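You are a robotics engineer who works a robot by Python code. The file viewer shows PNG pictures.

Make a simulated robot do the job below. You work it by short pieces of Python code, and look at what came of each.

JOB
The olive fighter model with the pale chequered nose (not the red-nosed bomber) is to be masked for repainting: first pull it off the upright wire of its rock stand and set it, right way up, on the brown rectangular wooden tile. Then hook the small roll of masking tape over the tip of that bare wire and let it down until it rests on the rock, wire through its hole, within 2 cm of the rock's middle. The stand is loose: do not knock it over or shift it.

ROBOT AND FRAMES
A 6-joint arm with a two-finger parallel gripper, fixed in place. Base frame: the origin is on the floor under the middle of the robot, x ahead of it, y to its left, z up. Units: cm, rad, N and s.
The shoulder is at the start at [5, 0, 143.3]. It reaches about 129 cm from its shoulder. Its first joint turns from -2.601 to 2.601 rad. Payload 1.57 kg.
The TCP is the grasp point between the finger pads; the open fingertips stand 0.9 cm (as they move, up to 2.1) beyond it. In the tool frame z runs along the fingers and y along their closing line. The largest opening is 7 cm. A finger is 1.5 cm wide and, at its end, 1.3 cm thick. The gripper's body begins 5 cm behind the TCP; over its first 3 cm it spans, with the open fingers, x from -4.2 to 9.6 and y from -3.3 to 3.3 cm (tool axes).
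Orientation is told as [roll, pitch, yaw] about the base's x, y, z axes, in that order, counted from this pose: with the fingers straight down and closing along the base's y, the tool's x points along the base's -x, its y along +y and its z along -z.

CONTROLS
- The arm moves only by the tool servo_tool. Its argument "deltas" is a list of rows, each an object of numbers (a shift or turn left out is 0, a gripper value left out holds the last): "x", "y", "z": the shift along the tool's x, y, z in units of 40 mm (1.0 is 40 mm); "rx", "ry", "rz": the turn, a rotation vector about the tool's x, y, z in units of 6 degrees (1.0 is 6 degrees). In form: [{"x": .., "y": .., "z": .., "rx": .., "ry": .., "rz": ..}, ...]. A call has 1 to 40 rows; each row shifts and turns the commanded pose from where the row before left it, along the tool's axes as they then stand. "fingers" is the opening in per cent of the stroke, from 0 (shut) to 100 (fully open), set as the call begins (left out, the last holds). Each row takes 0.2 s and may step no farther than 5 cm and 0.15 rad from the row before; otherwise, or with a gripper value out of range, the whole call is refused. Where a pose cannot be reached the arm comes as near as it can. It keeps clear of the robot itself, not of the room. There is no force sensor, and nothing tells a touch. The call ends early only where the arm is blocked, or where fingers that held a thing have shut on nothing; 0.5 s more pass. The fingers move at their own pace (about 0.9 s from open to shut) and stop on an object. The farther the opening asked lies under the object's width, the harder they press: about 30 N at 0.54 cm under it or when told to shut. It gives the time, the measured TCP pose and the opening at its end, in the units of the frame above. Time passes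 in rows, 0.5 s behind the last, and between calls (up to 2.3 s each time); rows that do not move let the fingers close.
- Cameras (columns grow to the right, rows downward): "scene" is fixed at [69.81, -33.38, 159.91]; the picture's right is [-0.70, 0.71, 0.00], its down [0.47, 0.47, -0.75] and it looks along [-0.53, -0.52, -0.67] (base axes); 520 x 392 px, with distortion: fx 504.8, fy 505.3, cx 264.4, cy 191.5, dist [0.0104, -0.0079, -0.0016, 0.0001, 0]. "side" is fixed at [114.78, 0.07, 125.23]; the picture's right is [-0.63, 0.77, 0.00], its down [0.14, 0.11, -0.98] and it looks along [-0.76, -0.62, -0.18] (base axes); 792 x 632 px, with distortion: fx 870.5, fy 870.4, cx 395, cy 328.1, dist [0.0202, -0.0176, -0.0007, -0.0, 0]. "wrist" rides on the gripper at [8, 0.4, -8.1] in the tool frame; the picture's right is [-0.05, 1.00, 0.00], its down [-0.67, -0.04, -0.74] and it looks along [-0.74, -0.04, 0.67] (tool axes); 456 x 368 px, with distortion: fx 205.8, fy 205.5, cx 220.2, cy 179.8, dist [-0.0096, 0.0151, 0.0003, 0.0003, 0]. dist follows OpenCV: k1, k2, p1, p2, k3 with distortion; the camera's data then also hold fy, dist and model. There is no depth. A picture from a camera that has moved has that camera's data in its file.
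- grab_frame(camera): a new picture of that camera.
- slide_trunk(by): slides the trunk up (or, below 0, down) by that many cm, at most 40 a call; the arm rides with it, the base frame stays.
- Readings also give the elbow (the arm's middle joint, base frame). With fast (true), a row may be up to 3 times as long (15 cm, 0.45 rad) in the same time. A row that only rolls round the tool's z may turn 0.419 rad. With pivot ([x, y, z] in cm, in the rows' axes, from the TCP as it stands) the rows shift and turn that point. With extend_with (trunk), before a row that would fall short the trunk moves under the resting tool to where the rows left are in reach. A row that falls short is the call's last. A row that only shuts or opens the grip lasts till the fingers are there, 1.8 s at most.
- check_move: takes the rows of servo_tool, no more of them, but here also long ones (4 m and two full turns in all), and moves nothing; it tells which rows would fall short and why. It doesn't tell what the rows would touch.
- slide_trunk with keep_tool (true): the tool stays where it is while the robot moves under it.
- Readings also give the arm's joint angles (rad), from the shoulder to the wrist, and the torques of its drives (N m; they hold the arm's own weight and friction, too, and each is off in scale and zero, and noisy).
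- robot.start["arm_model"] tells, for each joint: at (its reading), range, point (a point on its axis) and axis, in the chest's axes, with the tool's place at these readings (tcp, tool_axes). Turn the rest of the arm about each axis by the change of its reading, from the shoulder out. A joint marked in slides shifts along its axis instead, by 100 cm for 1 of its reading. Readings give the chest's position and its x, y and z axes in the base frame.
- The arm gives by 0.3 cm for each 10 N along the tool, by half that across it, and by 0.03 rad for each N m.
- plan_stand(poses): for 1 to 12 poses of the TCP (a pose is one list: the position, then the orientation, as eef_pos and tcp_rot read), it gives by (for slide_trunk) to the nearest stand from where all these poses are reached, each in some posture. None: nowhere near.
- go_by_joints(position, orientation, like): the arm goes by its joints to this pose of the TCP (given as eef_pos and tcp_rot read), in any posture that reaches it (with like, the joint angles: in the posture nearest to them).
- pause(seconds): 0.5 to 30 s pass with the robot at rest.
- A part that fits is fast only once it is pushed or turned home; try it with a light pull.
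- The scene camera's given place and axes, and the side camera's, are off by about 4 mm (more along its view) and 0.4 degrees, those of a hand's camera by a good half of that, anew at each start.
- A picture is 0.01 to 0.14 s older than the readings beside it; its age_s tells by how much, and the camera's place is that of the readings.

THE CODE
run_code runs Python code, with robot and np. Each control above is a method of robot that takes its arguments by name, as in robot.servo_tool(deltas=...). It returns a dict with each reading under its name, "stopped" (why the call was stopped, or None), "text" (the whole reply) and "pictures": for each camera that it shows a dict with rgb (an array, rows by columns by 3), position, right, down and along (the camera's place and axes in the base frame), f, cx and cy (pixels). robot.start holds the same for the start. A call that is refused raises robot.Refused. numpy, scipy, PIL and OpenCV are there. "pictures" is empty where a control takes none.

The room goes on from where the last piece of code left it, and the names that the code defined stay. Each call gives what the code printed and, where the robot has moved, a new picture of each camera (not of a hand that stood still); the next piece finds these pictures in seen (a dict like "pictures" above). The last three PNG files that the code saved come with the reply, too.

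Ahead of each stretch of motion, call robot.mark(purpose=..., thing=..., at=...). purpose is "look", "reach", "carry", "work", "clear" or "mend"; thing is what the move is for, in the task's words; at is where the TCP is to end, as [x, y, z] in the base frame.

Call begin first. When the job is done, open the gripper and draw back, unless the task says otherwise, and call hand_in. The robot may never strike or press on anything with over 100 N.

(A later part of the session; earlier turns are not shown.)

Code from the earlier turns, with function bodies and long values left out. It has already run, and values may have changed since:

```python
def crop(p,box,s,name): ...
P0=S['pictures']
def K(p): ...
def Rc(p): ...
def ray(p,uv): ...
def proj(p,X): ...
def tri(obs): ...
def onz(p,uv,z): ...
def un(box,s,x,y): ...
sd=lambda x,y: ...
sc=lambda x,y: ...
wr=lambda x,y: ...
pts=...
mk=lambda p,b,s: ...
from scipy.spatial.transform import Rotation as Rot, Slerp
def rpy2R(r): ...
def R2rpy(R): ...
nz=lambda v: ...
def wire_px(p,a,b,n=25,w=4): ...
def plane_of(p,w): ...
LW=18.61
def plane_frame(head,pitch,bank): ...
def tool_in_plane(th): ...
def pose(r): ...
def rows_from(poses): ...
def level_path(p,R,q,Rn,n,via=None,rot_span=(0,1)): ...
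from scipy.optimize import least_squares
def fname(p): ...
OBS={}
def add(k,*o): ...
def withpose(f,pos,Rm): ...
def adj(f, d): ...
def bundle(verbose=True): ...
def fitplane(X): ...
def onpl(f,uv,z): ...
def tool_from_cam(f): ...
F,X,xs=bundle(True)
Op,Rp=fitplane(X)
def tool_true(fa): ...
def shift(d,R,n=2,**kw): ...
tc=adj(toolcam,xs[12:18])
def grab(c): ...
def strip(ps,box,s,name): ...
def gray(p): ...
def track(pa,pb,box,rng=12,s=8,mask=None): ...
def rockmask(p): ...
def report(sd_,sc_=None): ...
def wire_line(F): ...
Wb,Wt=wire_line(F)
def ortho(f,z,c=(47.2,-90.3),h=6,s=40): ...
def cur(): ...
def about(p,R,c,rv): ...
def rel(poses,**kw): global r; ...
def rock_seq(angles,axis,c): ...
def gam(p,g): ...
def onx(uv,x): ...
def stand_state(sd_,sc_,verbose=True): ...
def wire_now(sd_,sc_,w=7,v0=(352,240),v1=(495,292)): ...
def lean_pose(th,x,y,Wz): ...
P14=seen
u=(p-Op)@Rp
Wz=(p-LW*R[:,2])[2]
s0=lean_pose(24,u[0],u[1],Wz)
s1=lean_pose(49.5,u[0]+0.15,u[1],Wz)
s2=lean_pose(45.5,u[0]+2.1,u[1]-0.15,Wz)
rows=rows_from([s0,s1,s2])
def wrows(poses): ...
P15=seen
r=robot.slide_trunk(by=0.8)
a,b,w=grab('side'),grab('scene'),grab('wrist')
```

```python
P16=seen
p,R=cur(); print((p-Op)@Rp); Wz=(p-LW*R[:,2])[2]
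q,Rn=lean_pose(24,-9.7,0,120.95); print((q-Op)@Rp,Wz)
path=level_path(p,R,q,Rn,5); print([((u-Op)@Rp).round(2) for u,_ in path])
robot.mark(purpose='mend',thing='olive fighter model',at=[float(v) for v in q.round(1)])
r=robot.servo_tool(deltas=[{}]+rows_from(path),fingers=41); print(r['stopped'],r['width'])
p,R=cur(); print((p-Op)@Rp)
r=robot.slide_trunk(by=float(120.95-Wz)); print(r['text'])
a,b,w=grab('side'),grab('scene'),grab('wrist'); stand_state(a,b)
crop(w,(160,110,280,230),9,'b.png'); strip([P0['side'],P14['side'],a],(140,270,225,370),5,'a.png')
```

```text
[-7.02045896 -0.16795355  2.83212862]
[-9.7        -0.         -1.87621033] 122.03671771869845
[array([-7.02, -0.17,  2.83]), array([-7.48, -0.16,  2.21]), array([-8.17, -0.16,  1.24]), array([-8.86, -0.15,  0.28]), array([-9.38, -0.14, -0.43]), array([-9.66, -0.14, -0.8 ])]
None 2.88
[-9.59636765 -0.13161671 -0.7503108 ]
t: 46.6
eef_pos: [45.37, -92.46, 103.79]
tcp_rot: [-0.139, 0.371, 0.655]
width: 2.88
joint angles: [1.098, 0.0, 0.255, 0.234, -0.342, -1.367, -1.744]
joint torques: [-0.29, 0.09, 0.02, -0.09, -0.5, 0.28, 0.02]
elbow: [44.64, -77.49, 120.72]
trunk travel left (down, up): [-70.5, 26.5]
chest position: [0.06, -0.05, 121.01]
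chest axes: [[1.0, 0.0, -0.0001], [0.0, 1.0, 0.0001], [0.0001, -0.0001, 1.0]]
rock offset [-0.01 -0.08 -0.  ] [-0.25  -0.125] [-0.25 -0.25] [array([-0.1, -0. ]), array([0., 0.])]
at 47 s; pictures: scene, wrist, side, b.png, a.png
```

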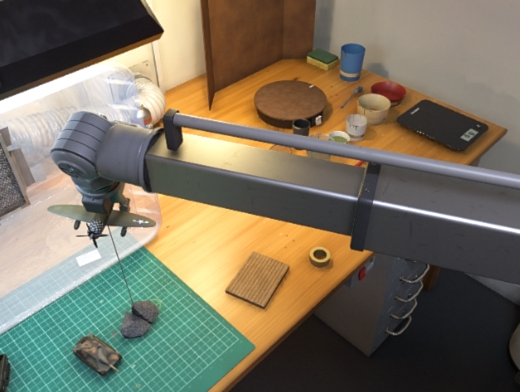

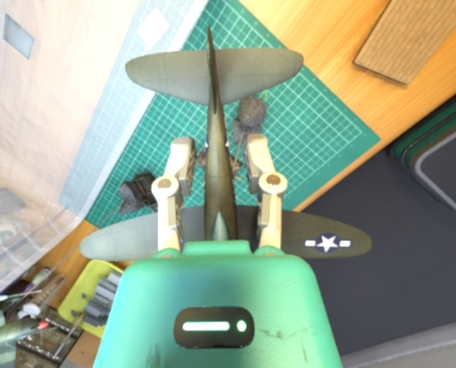

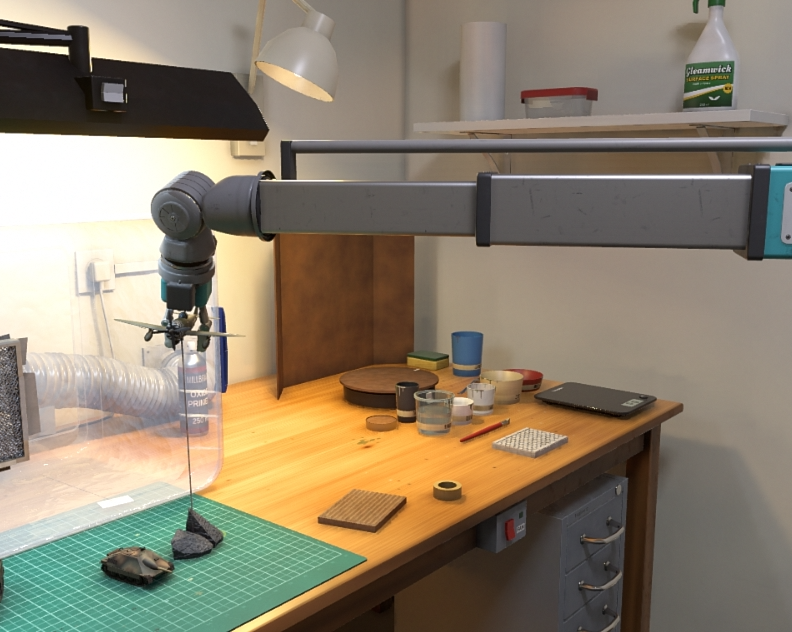

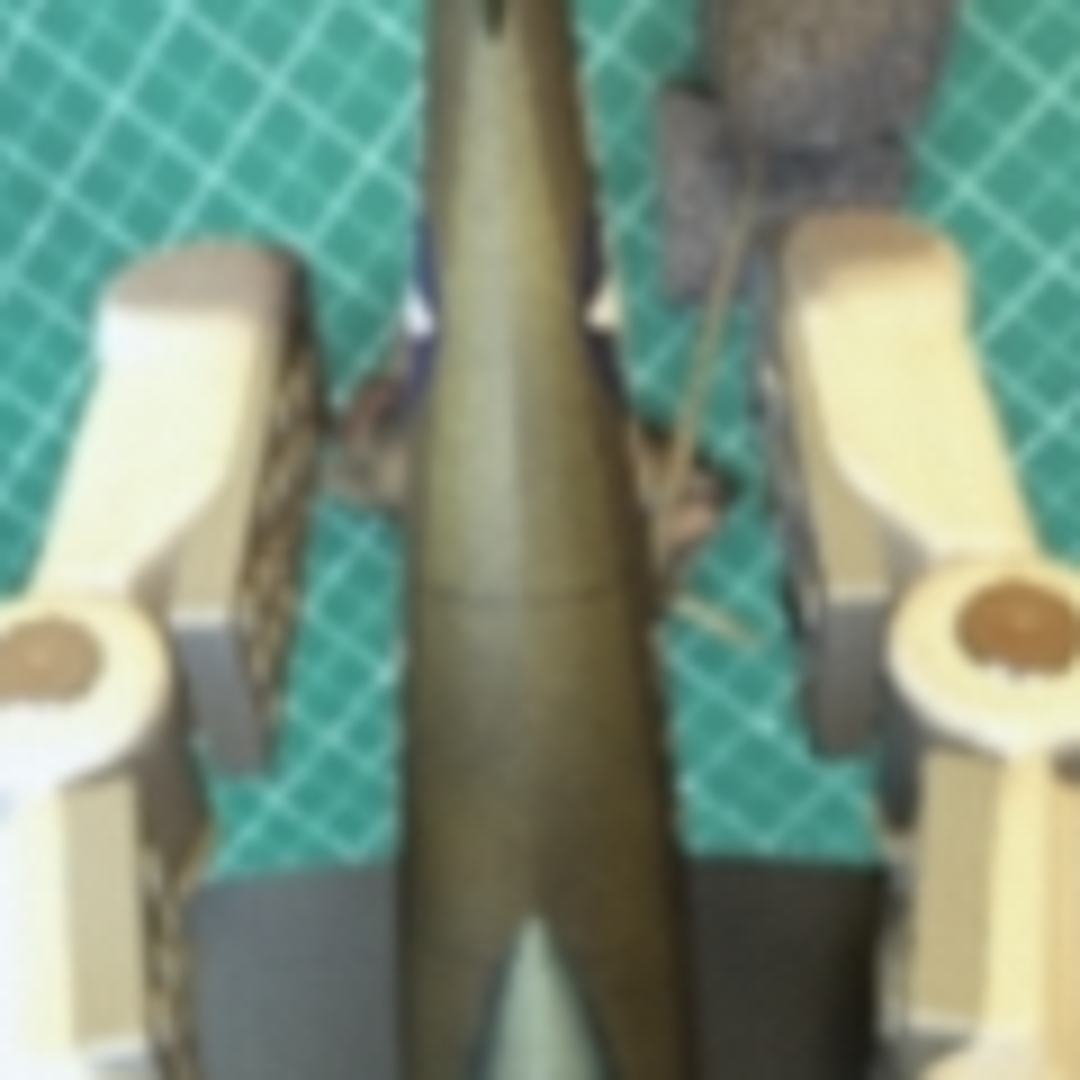

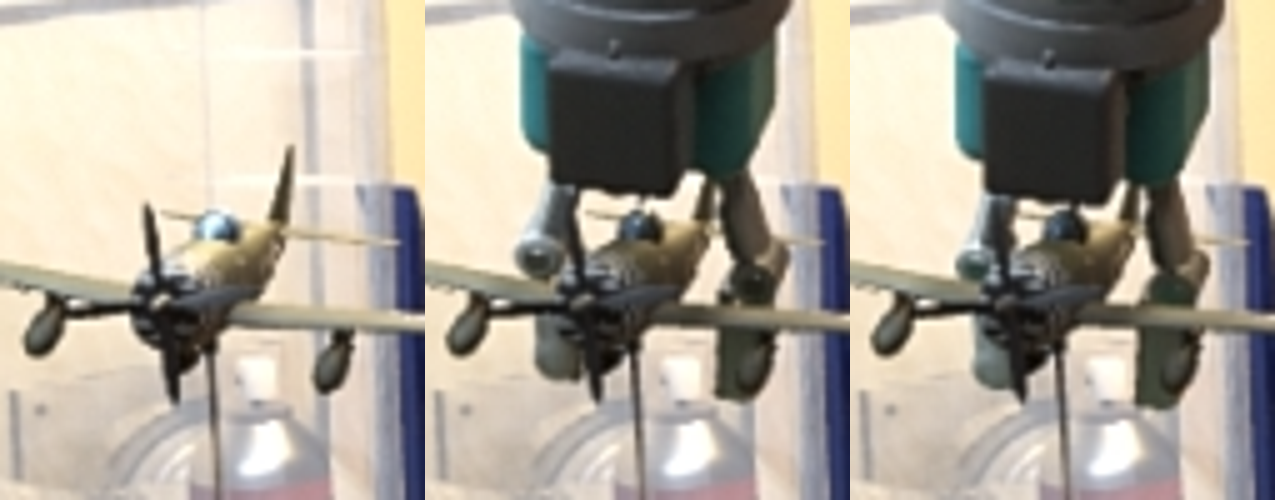

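```python
P17=seen
p,R=cur(); u=(p-Op)@Rp; print(u)
Wz=(p-LW*R[:,2])[2]
s0=lean_pose(24,u[0],u[1],Wz); s1=lean_pose(44,u[0]+2.3,u[1]-0.04,Wz); s2=lean_pose(44.3,u[0]+4.3,u[1]-0.15,Wz)
print([((s[0]-Op)@Rp).round(2) for s in (s0,s1,s2)],[(s[0]-LW*s[1][:,2]).round(1) for s in (s0,s1,s2)])
rows=wrows([s0,s1,s2]); c=robot.check_move(deltas=rows,pivot=[0,0,-LW],fast=True)['text']; print(c)
if 'every row' in c:
    robot.mark(purpose='work',thing='olive fighter model, off the upright wire',at=[float(v) for v in s2[0].round(1)])
    r=robot.servo_tool(deltas=rows,pivot=[0,0,-LW],fingers=8,fast=True); print(r['text'])
    a,b,w=grab('side'),grab('scene'),grab('wrist')
    strip([P17['side'],a],(150,470,250,570),6,'a.png'); strip([P17['side'],a],(130,260,230,370),6,'b.png')
```

```text
[-9.59305281 -0.01353471 -1.88171219]
[array([-9.59, -0.01, -1.86]), array([-7.29, -0.05,  1.43]), array([-5.29, -0.16,  1.4 ])] [array([ 49.2, -86.4, 121. ]), array([ 55.1, -81.5, 121. ]), array([ 56.7, -80.2, 121. ])]
every row is in reach
t: 47.6
eef_pos: [48.66, -89.78, 107.27]
tcp_rot: [-0.176, 0.722, 0.588]
width: 1.73
joint angles: [0.997, 0.0, 0.248, 0.227, -0.721, -1.384, -1.583]
joint torques: [0.31, 0.06, 0.29, 0.25, -1.06, 0.32, 0.0]
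elbow: [51.23, -71.66, 120.91]
joints allow a turn about the tool's z of: [4.538, -1.396]
trunk travel left (down, up): [-70.5, 26.5]
chest position: [0.06, -0.06, 121.05]
chest axes: [[1.0, 0.0, -0.0001], [0.0, 1.0, 0.0002], [0.0001, -0.0002, 1.0]]
at 48 s; pictures: scene, wrist, side, a.png, b.png
```

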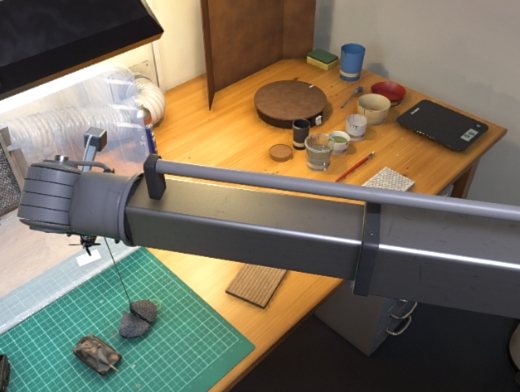

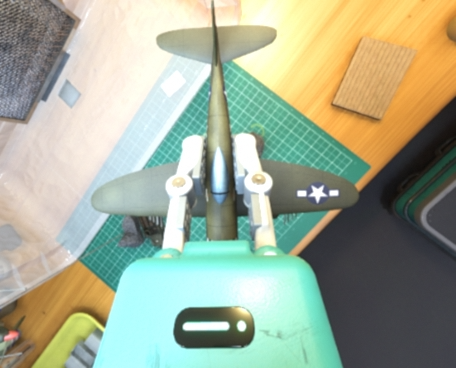

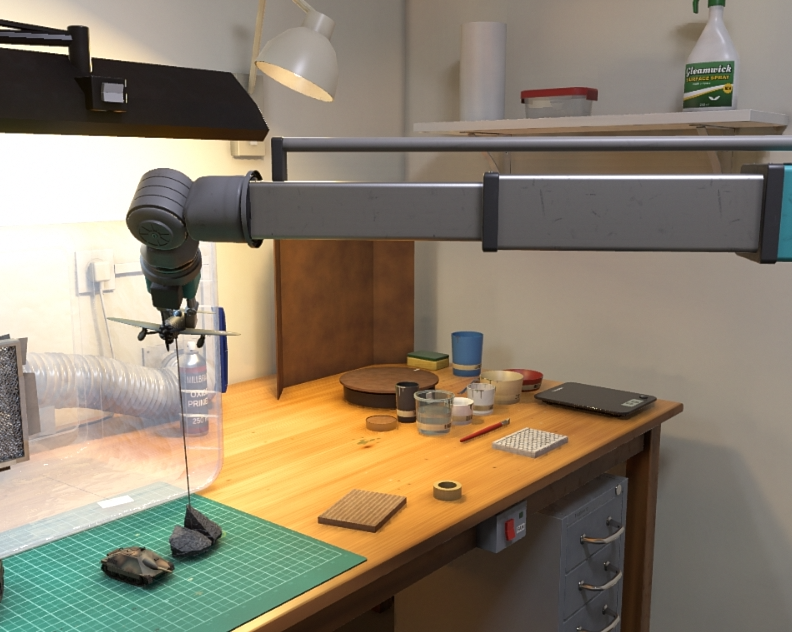

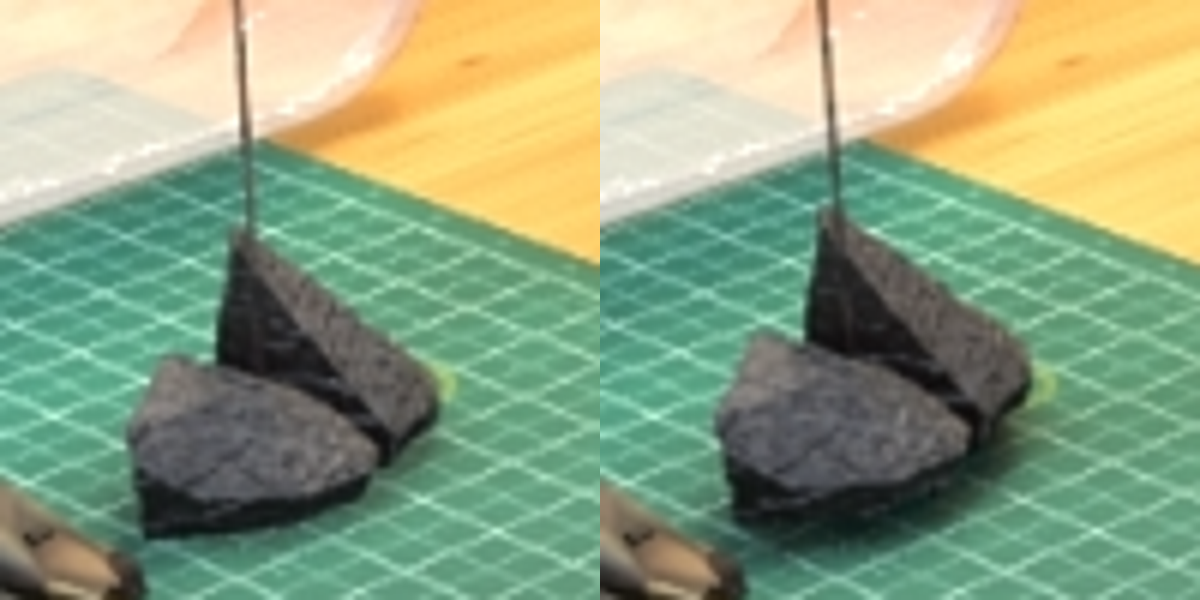

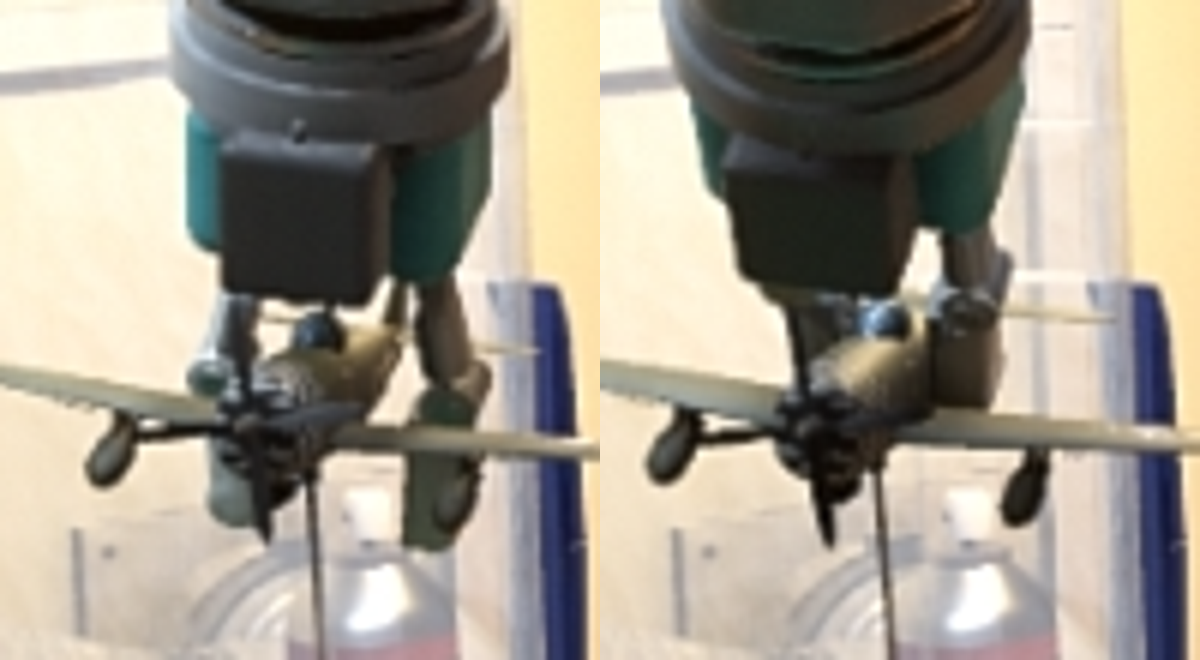

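```python
P18=seen
MP={k:(X[k]-Op)@Rp for k in list(pts)+['crear','cfront','star','propr'] if k in X}
stand_state(P18['side'],P18['scene'])
crop(P18['wrist'],(80,10,370,250),4,'a.png'); crop(P18['side'],(100,280,260,380),7,'b.png')
```

```text
rock offset [0.35 0.09 0.62] [-1.75  -3.375] [-1.875 -0.5  ] [array([-0.1, -0. ]), array([0.1, 0. ])]
at 48 s; pictures: a.png, b.png
```

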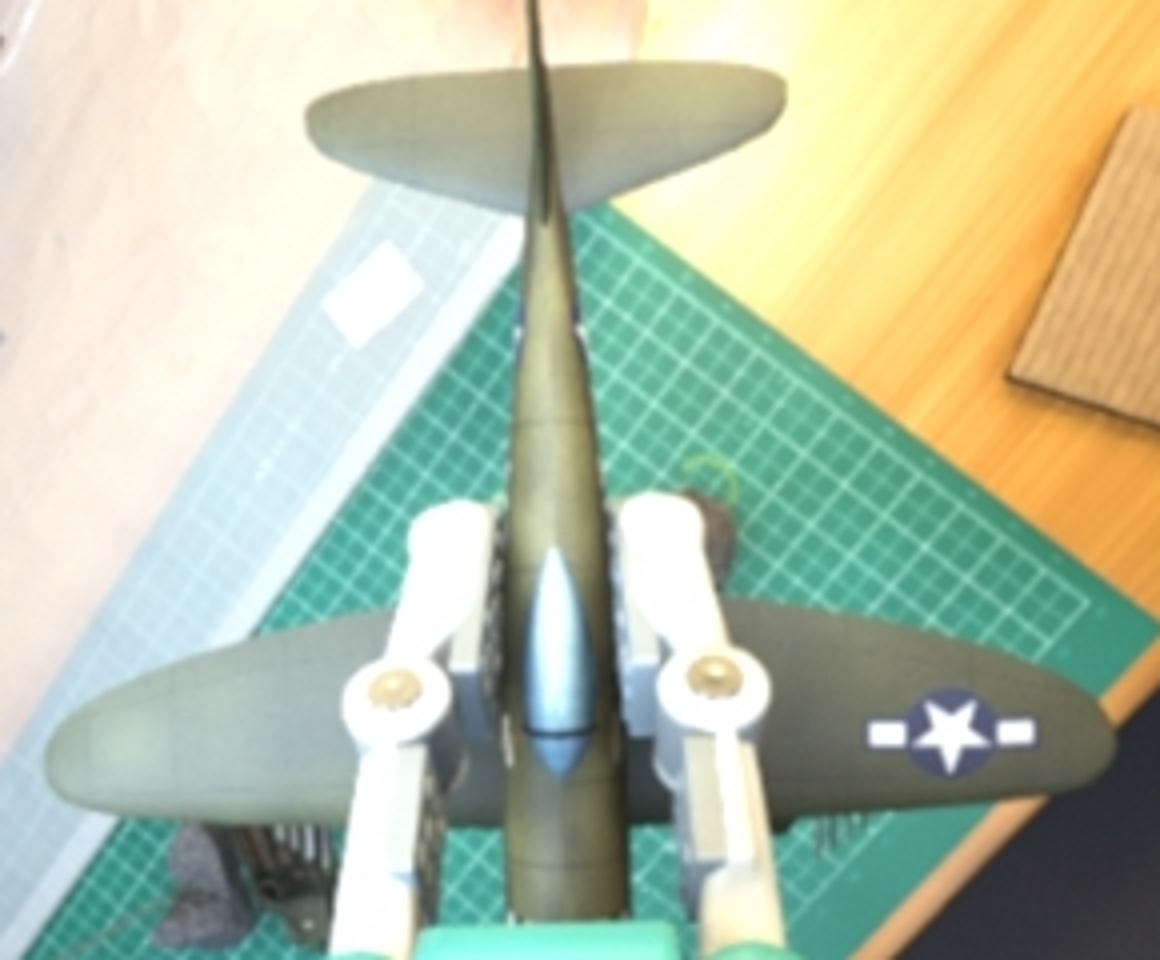

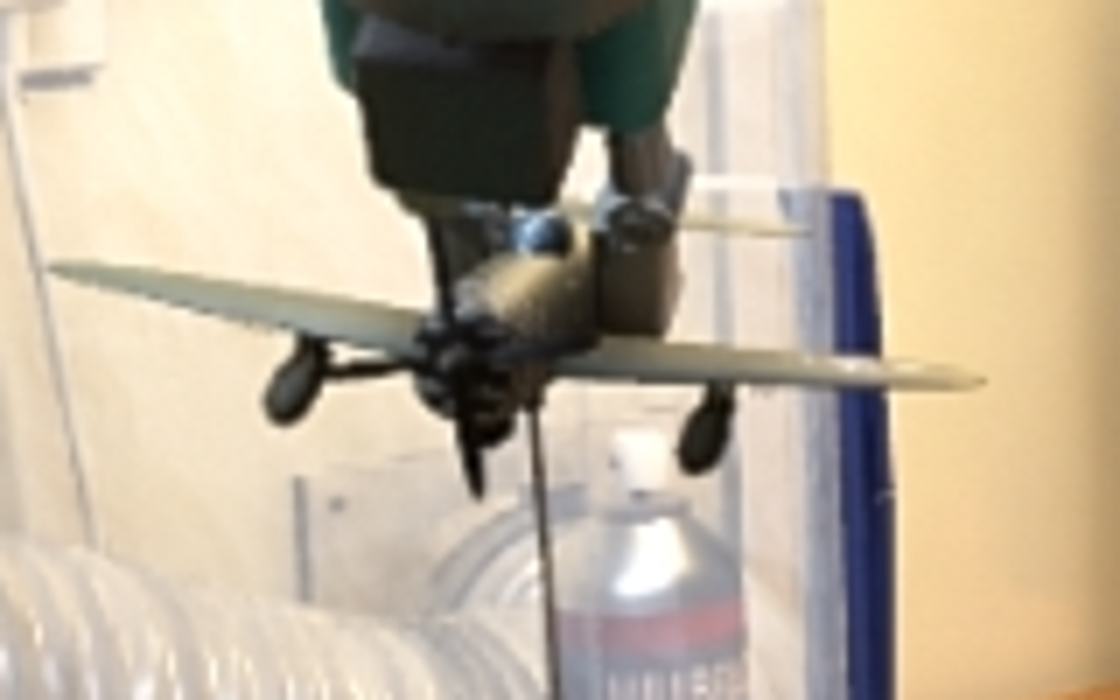

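```python
def fitpose(obs,O0,R0_):
    def res(x):
        Rm=Rot.from_rotvec(x[3:]).as_matrix()@R0_
        return np.concatenate([proj(f,O0+x[:3]+Rm@MP[k])[0]-np.array(uv) for k,f,uv in obs])
    s=least_squares(res,np.zeros(6),loss='soft_l1'); print('rms',np.sqrt((s.fun**2).mean()).round(2))
    return O0+s.x[:3],Rot.from_rotvec(s.x[3:]).as_matrix()@R0_
fw=adj(P18['wrist'],xs[12:18])
U=lambda x,y:un((80,10),4,x,y); V=lambda x,y:un((100,280),7,x,y)
ow=[('rtip',fw,U(44,765)),('ltip',fw,U(1117,738)),('rstab',fw,U(304,120)),('lstab',fw,U(787,93)),('crear',fw,U(553,546)),('cfront',fw,U(560,775)),('star',fw,U(951,733))]
os_=[('rtip',F['side'],V(48,268)),('ltip',F['side'],V(988,381)),('lstab',F['side'],V(812,233)),('rwheel',F['side'],V(293,387)),('lwheel',F['side'],V(704,437)),('propbot',F['side'],V(479,498)),('spinner',F['side'],V(455,356))]
O2,R2=fitpose(ow+os_,Op,Rp)
pt,Rt=tool_true(fw)
print('tcp in plane',(pt-O2)@R2,'lean',np.degrees(np.arctan2(-(Rt[:,2]@R2)[0],-(Rt[:,2]@R2)[2])))
print('rot',np.degrees(Rot.from_matrix(R2@Rp.T).as_rotvec()))
for n,c in (('socket',Wt),('rock',np.array([47.4,-89.8,77.3]))): print(n,(O2+R2@((c-Op)@Rp)-c).round(2))
```

```text
rms 0.37
tcp in plane [-7.2957614   0.01074835  0.81822091] lean 41.060059132857695
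rot [-1.73295966  2.52100739 -0.47373775]
socket [1.63 1.02 0.61]
rock [0.46 0.22 0.64]
at 48 s; pictures: none, as the robot has not moved
```

```python
def onzt(uv,z):
    o,d=ray(tc,uv); return (o+d*(z-o[2])/d[2]).round(2)
print('nub',onzt((217,241),-5.0),'body',onzt((217,255),-5.5),onzt((217,255),-5.8))
def restore_path(O2,R2,pt,Rt,n=3):
    q=Op+Rp@((pt-O2)@R2); Rn=Rp@R2.T@Rt
    path=level_path(pt,Rt,q,Rn,n); return path,q[2]-path[-1][0][2]
path,dz=restore_path(O2+[-0.05,-0.05,0],R2,pt,Rt); print(dz)
robot.mark(purpose='mend',thing='rock stand, back on its place',at=[float(v) for v in path[-1][0].round(1)])
if dz>0.06: r=robot.slide_trunk(by=float(dz))
rel(path); print(r['joint torques'])
if dz<-0.1: r=robot.slide_trunk(by=float(dz))
r=robot.servo_tool(deltas=[{}],fingers=45.3); print(r['text'])
a,b=grab('side'),grab('scene'); stand_state(a,b)
```

```text
nub [ 1.22 -0.01 -5.  ] body [ 1.26  0.   -5.5 ] [ 2.02  0.05 -5.8 ]
-0.028006809199226268
[0.98, 0.11, 0.49, 0.47, -0.91, 0.21, -0.04]
t: 49.5
eef_pos: [46.83, -90.68, 106.58]
tcp_rot: [-0.175, 0.671, 0.598]
width: 3.17
joint angles: [1.026, 0.0, 0.248, 0.227, -0.661, -1.363, -1.614]
joint torques: [0.04, 0.07, -0.37, -0.27, -0.74, 0.21, 0.0]
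elbow: [49.31, -73.13, 120.82]
joints allow a turn about the tool's z of: [4.538, -1.396]
trunk travel left (down, up): [-70.5, 26.5]
chest position: [0.05, -0.05, 121.05]
chest axes: [[1.0, 0.0, 0.0], [0.0, 1.0, 0.0], [0.0, 0.0, 1.0]]
rock offset [-0.22 -0.1   0.01] [ 0.875 -0.75 ] [ 0.625 -1.   ] [array([-0., -0.]), array([0., 0.])]
at 50 s; pictures: scene, wrist, side
```

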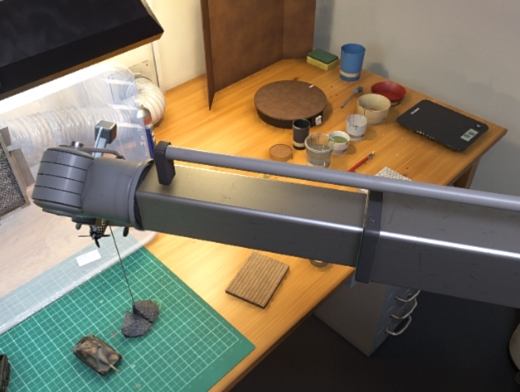

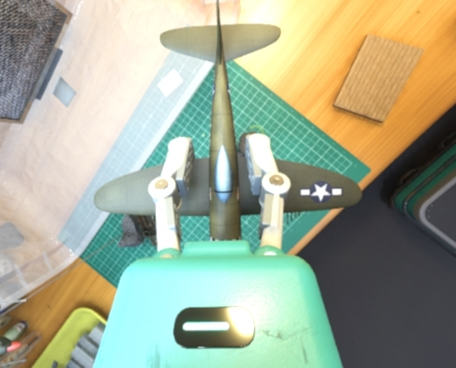

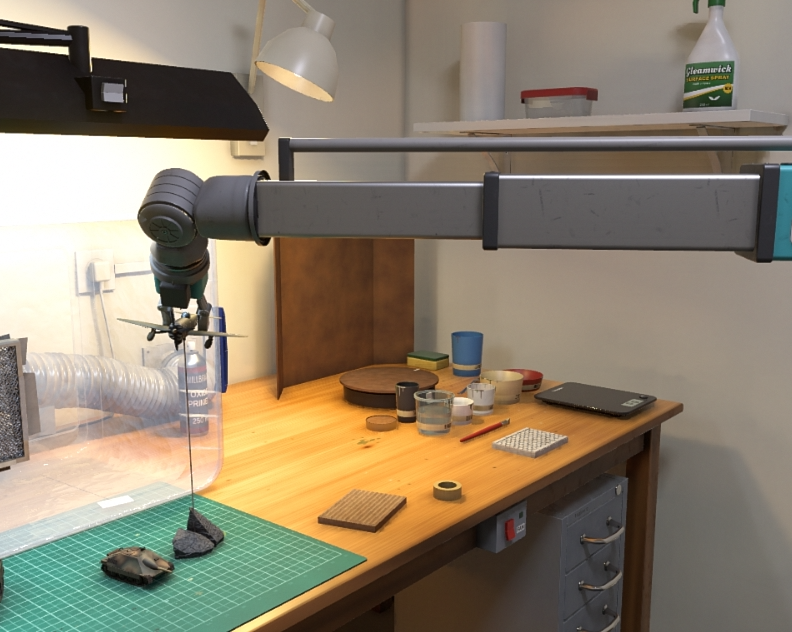

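```python
P19=seen
def follow(obs,pa,pb,f,h=7,rng=14):
    out=[]
    for k,_,uv in obs:
        x,y=int(round(uv[0])),int(round(uv[1])); out.append((k,f,np.array(uv)+track(pa,pb,(x-h,y-h,x+h+1,y+h+1),rng=rng,s=6)))
    return out
fw=adj(P19['wrist'],xs[12:18])
o0=[(k,F['side'],OBS[k]['side']) for k in ('rtip','ltip','rwheel','lwheel','propbot','spinner')]
Op0,Rp0=Op.copy(),Rp.copy()
O3,R3=fitpose(follow(ow,P18['wrist'],P19['wrist'],fw,rng=8)+follow(o0,P0['side'],P19['side'],F['side'],h=5,rng=6),Op,Rp)
print(O3-Op,np.degrees(Rot.from_matrix(R3@Rp.T).as_rotvec()),O3+R3@((Wt-Op)@Rp)-Wt)
Op,Rp=O3,R3
pt,Rt=tool_true(fw); print((pt-Op)@Rp)
Wz=(pt-LW*Rt[:,2])[2]
Rn=Rp@tool_in_plane(30); q=Op+Rp@np.array([-9.7,0,-1.6]); Wz1=(q-LW*Rn[:,2])[2]; print(Wz,Wz1)
robot.mark(purpose='reach',thing='olive fighter model',at=[float(v) for v in q.round(1)])
path=level_path(pt,Rt,q,Rn,3); print([((u-Op)@Rp).round(2) for u,_ in path])
rel(path); r=robot.slide_trunk(by=float(Wz1-Wz)); print(r['text'])
a,b,w=grab('side'),grab('scene'),grab('wrist'); stand_state(a,b)
crop(w,(160,110,280,230),9,'b.png'); strip([P19['side'],a],(140,270,225,370),7,'a.png')
```

```text
rms 0.42
[-0.26606002  0.0995243  -0.03349664] [-0.32325249 -0.17739519 -0.05307446] [-0.26371662  0.0922739  -0.02353559]
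[-7.22678052 -0.21079124  0.8089181 ]
120.91625877142297 120.3738246704103
[array([-7.23, -0.21,  0.81]), array([-7.97, -0.17,  0.22]), array([-9.02, -0.11, -0.59]), array([-9.68, -0.07, -1.06])]
t: 51.2
eef_pos: [44.9, -92.3, 104.06]
tcp_rot: [-0.155, 0.476, 0.63]
width: 3.17
joint angles: [1.082, 0.0, 0.251, 0.23, -0.454, -1.353, -1.7]
joint torques: [-0.22, 0.07, -0.29, -0.23, -0.62, 0.29, 0.01]
elbow: [45.59, -75.92, 120.26]
trunk travel left (down, up): [-70.0, 27.0]
chest position: [0.08, -0.04, 120.4]
chest axes: [[1.0, 0.0, -0.0001], [0.0, 1.0, 0.0001], [0.0001, -0.0001, 1.0]]
rock offset [-0.21 -0.11 -0.01] [ 0.875 -0.625] [ 0.5 -1. ] [array([-0.1, -0. ]), array([0.1, 0. ])]
at 51 s; pictures: scene, wrist, side, b.png, a.png
```

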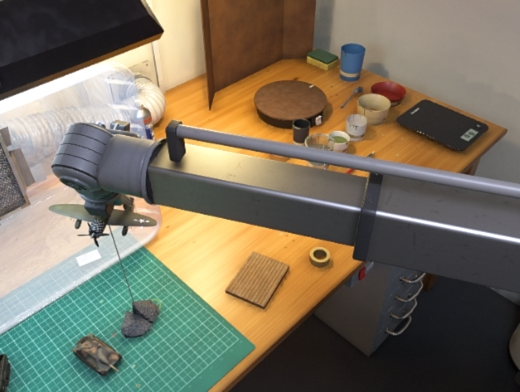

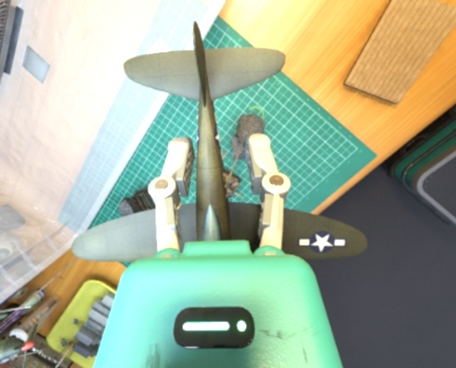

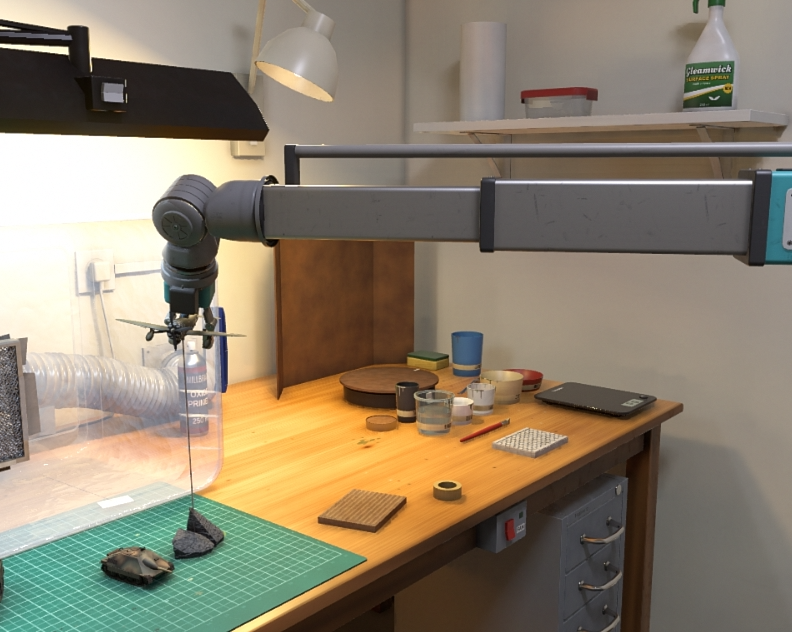

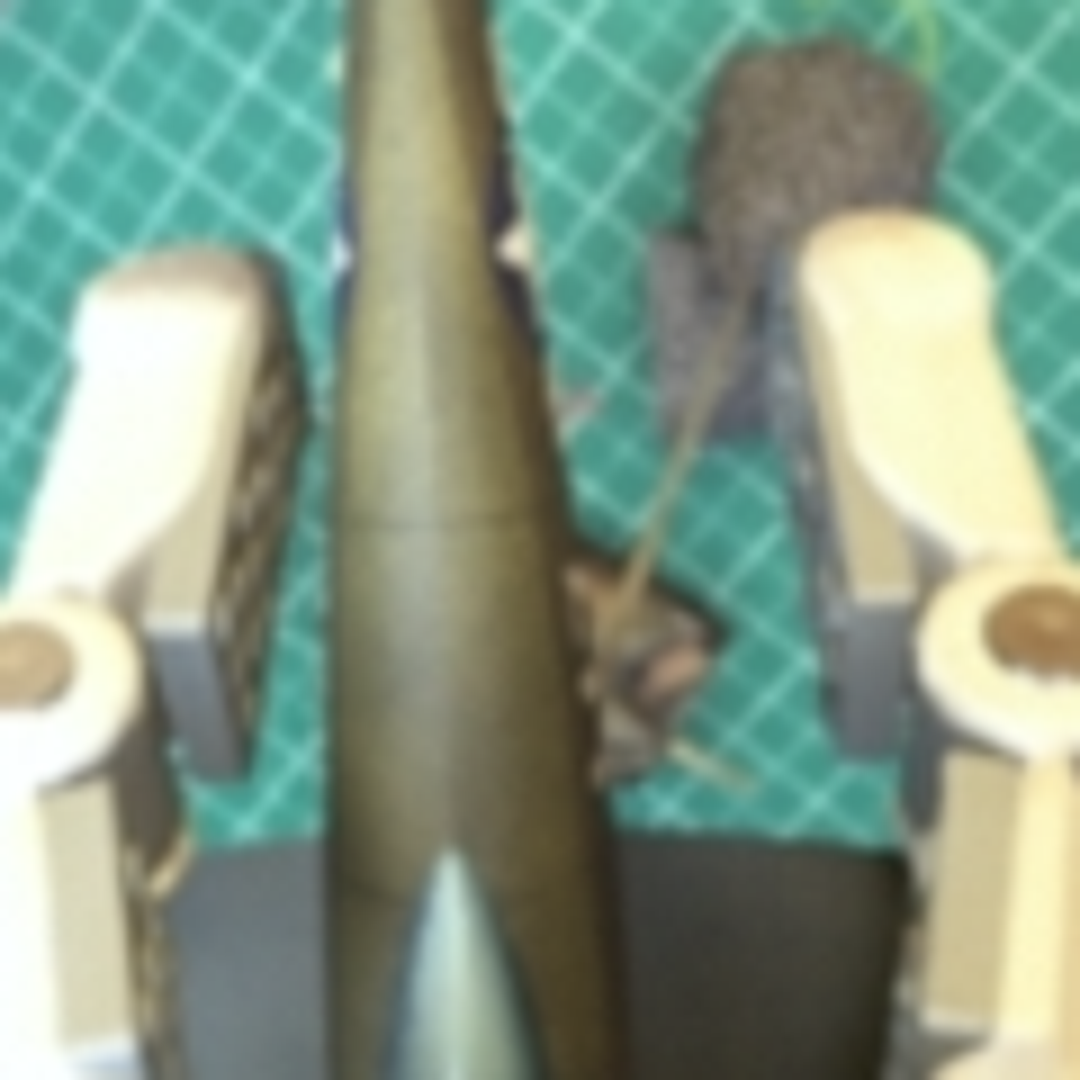

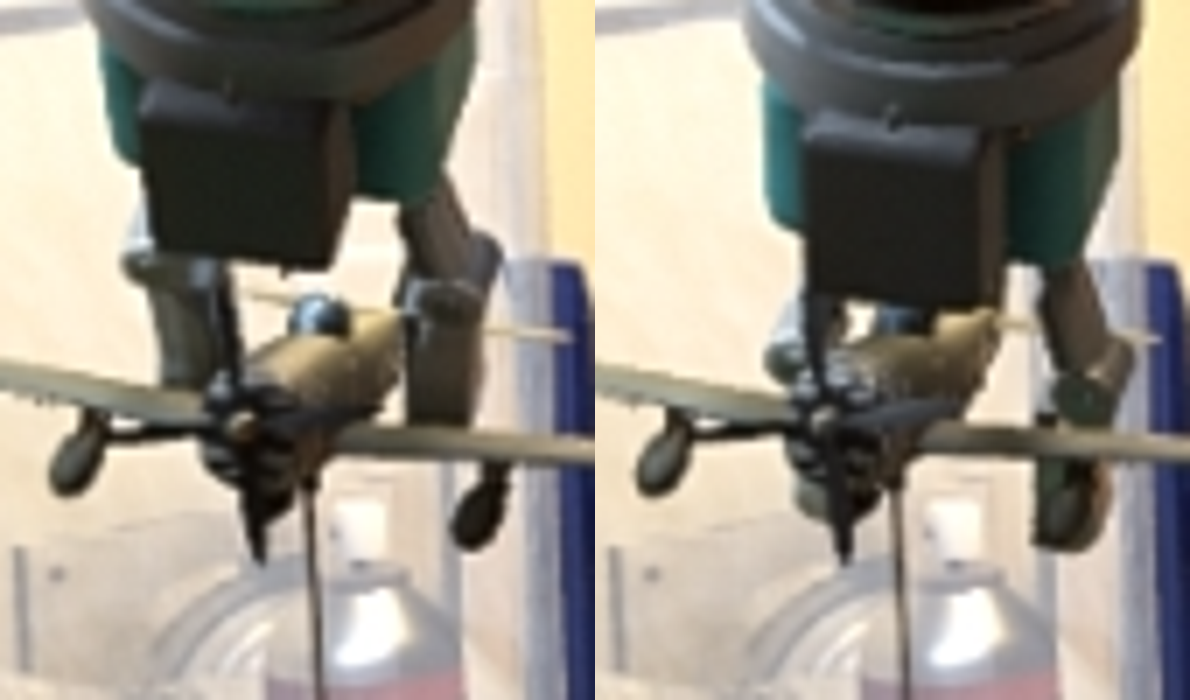

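```python
P20=seen
for i in range(3):
    r=robot.pause(seconds=0.6); w=grab('wrist'); print(r['t'],track(P20['wrist'],w,(120,45,290,100),rng=12,s=4),track(P20['wrist'],w,(298,230,348,254),rng=12,s=4))
P21={'wrist':w,'side':grab('side'),'scene':grab('scene')}
crop(w,(60,20,380,280),4,'a.png')
```

```text
51.8 [0. 0.] [-0.25 -0.5 ]
52.4 [0. 0.] [-0.25 -0.5 ]
53.0 [0. 0.] [-0.25 -0.5 ]
at 53 s; pictures: scene, wrist, side, a.png
```

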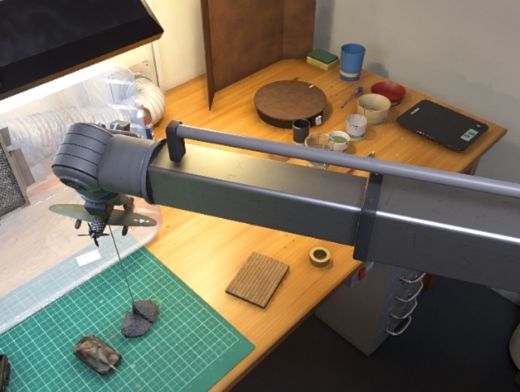

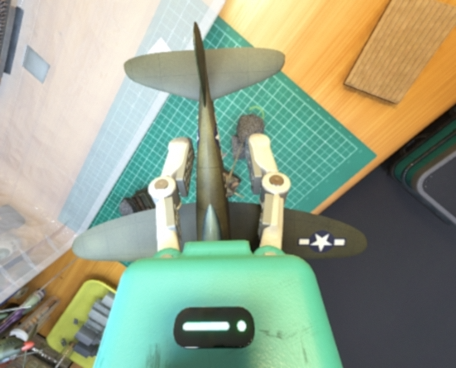

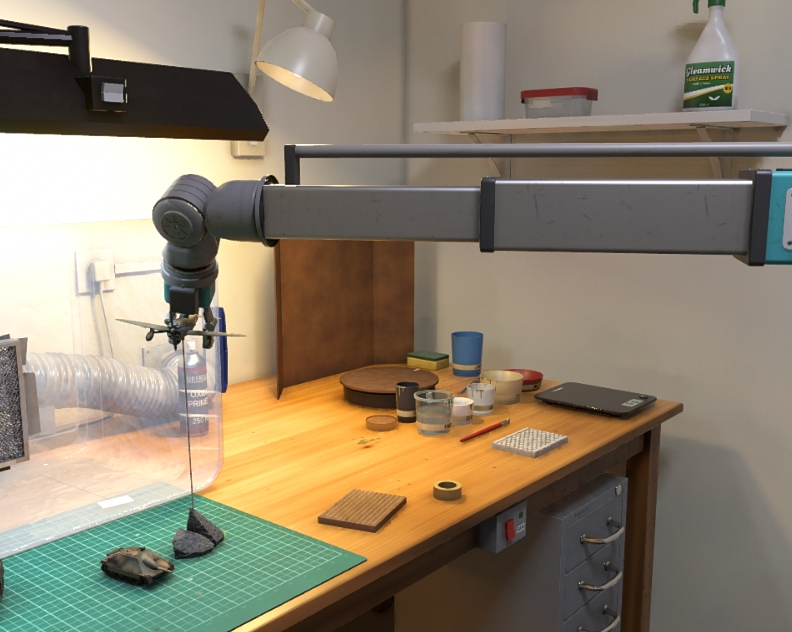

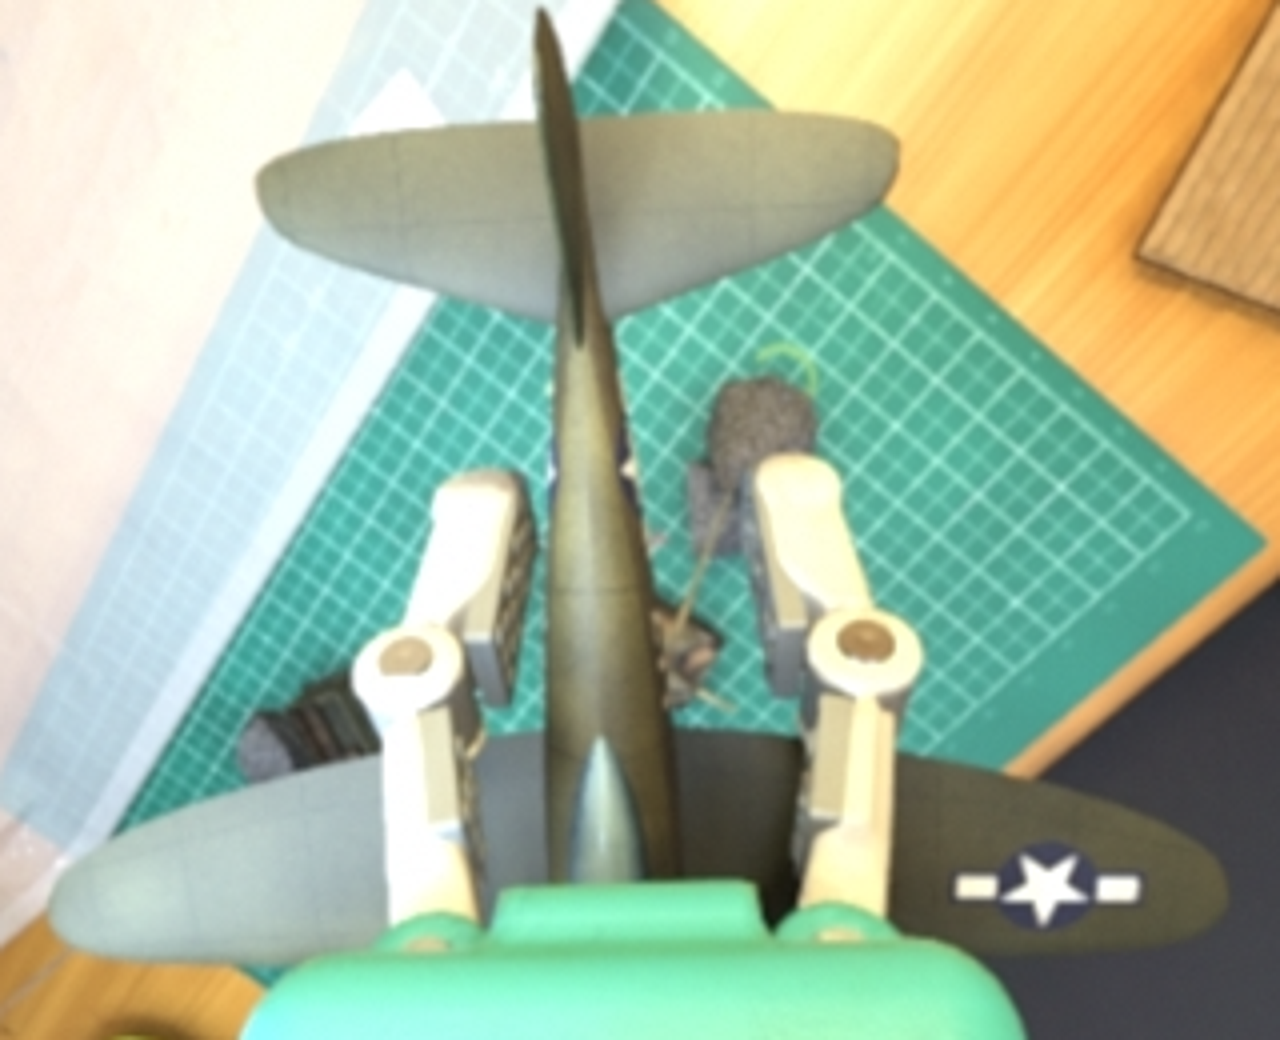

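```python
fw=adj(P21['wrist'],xs[12:18]); U=lambda x,y:un((60,20),4,x,y)
ow2=[('rtip',fw,U(47,908)),('ltip',fw,U(1229,893)),('rstab',fw,U(255,186)),('lstab',fw,U(900,155)),('crear',fw,U(601,735)),('star',fw,U(1046,886))]
O3,R3=fitpose(ow2+follow(o0,P0['side'],P21['side'],F['side'],h=5,rng=6),Op0,Rp0)
print(O3-Op0,np.degrees(Rot.from_matrix(R3@Rp0.T).as_rotvec()))
Op,Rp=O3,R3
pt,Rt=tool_true(fw); u=(pt-Op)@Rp; print(u,np.degrees(Rot.from_matrix(Rt.T@Rp@tool_in_plane(30)).as_rotvec()))
Wz=(pt-LW*Rt[:,2])[2]
seq=[(pt,Rt),lean_pose(30,-10.7,-0.02,Wz),lean_pose(55.6,-5.6,0,Wz),lean_pose(52,-3.6,-0.2,Wz)]
print([((s[0]-Op)@Rp).round(2) for s in seq],[(s[0]-LW*s[1][:,2]).round(1) for s in seq])
rows=wrows(seq); c=robot.check_move(deltas=rows,pivot=[0,0,-LW],fast=True)['text']; print(c)
if 'every row' in c and 0.25<u[1]<0.65:
    robot.mark(purpose='work',thing='olive fighter model, off the upright wire',at=[float(v) for v in seq[-1][0].round(1)])
    r=robot.servo_tool(deltas=rows,pivot=[0,0,-LW],fingers=8,fast=True); print(r['text'])
    a,b,w=grab('side'),grab('scene'),grab('wrist')
    strip([P21['side'],a],(150,470,250,570),6,'a.png'); strip([P21['side'],a],(120,260,230,370),6,'b.png')
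```

```text
rms 0.48
[-0.17838088 -0.13090245 -0.01543475] [-0.0285767   0.01797705 -0.1382958 ]
[-9.55758528  0.39198927 -1.52151485] [-0.50856729  0.07998205 -0.22270961]
[array([-9.56,  0.39, -1.52]), array([-10.7 ,  -0.02,  -1.54]), array([-5.6 ,  0.  ,  3.62]), array([-3.6 , -0.2 ,  2.59])] [array([ 50. , -85. , 120.4]), array([ 49.6, -86.2, 120.4]), array([ 58.1, -79. , 120.4]), array([ 59.2, -78.3, 120.4])]
every row is in reach
t: 54.2
eef_pos: [48.3, -88.8, 109.13]
tcp_rot: [-0.204, 0.896, 0.538]
width: 1.44
joint angles: [0.97, 0.0, 0.244, 0.223, -0.902, -1.412, -1.531]
joint torques: [0.51, 0.07, -0.32, -0.14, -1.24, 0.23, -0.05]
elbow: [52.96, -70.11, 120.54]
out of reach, approached as far as the arm can: row 3 (row 3: the arm can't take that pose from this posture; short by 1.0 cm and 0.035 rad)
joints allow a turn about the tool's z of: [4.538, -1.396]
trunk travel left (down, up): [-70.0, 27.0]
chest position: [0.08, -0.04, 120.43]
chest axes: [[1.0, 0.0, -0.0001], [0.0, 1.0, 0.0001], [0.0001, -0.0001, 1.0]]
at 54 s; pictures: scene, wrist, side, a.png, b.png
```

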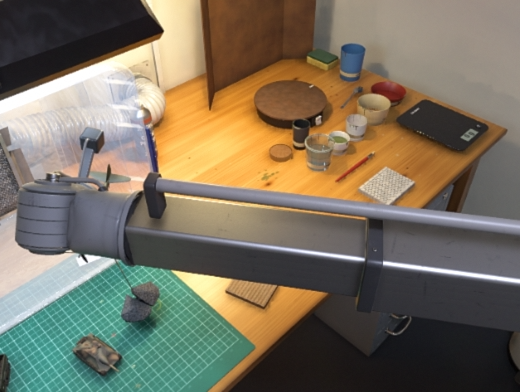

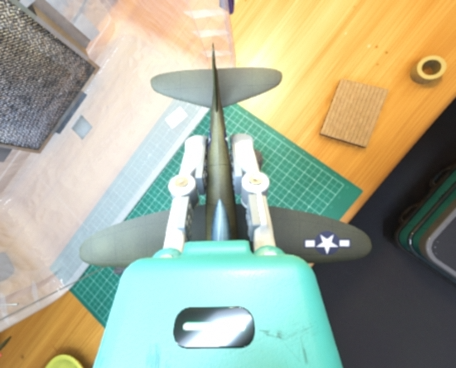

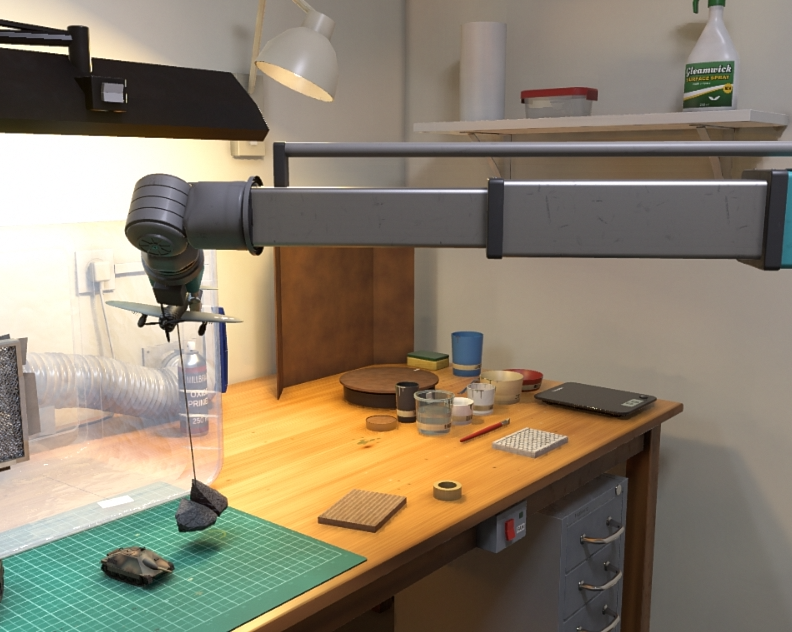

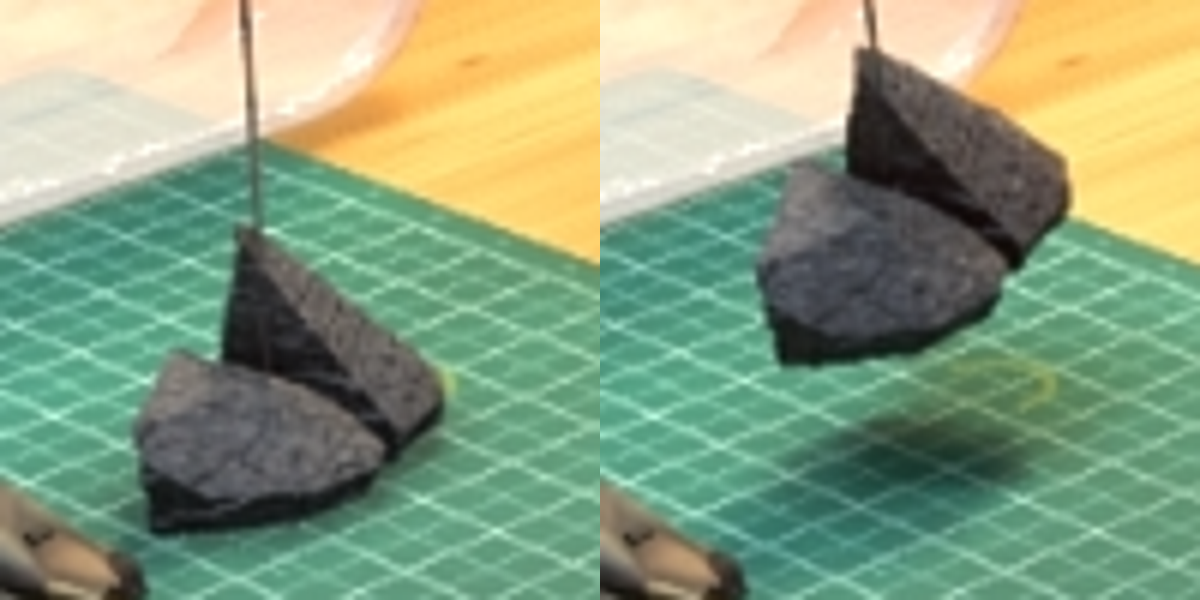

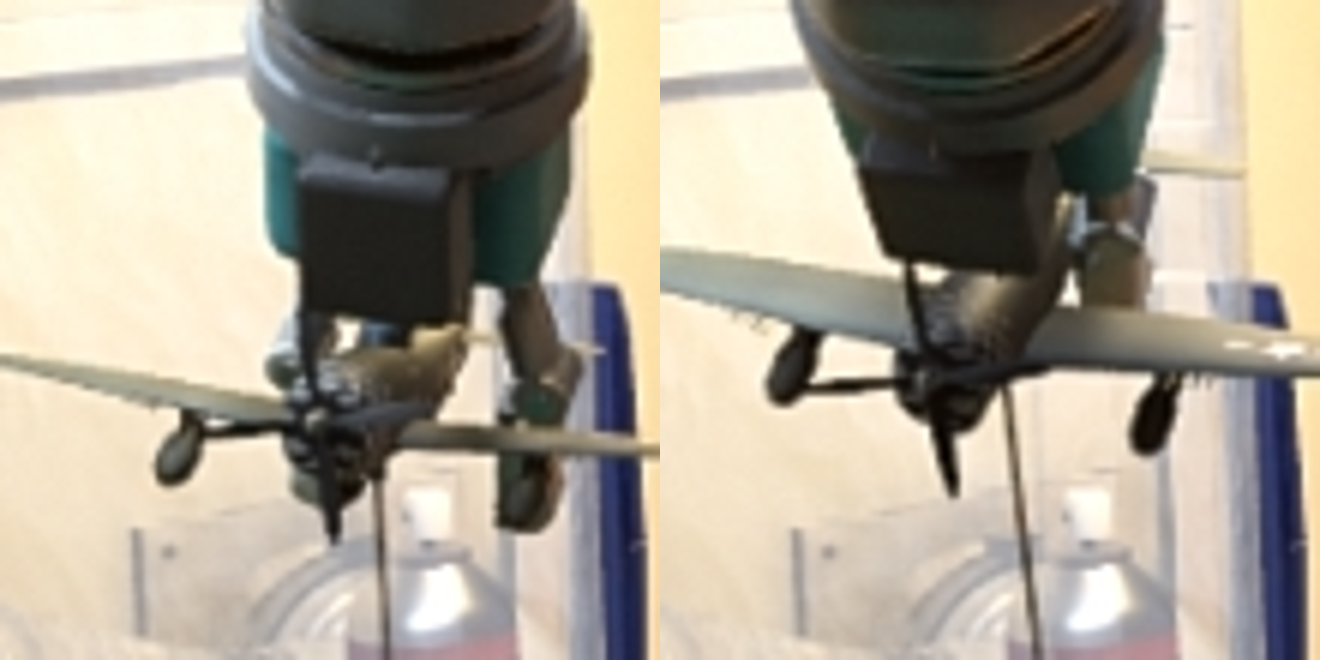

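```python
P22=seen
crop(P22['wrist'],(60,20,380,280),4,'a.png'); crop(P22['side'],(100,270,260,370),7,'b.png'); crop(P22['scene'],(100,260,180,330),12,'c.png')
```

```text
at 54 s; pictures: a.png, b.png, c.png
```

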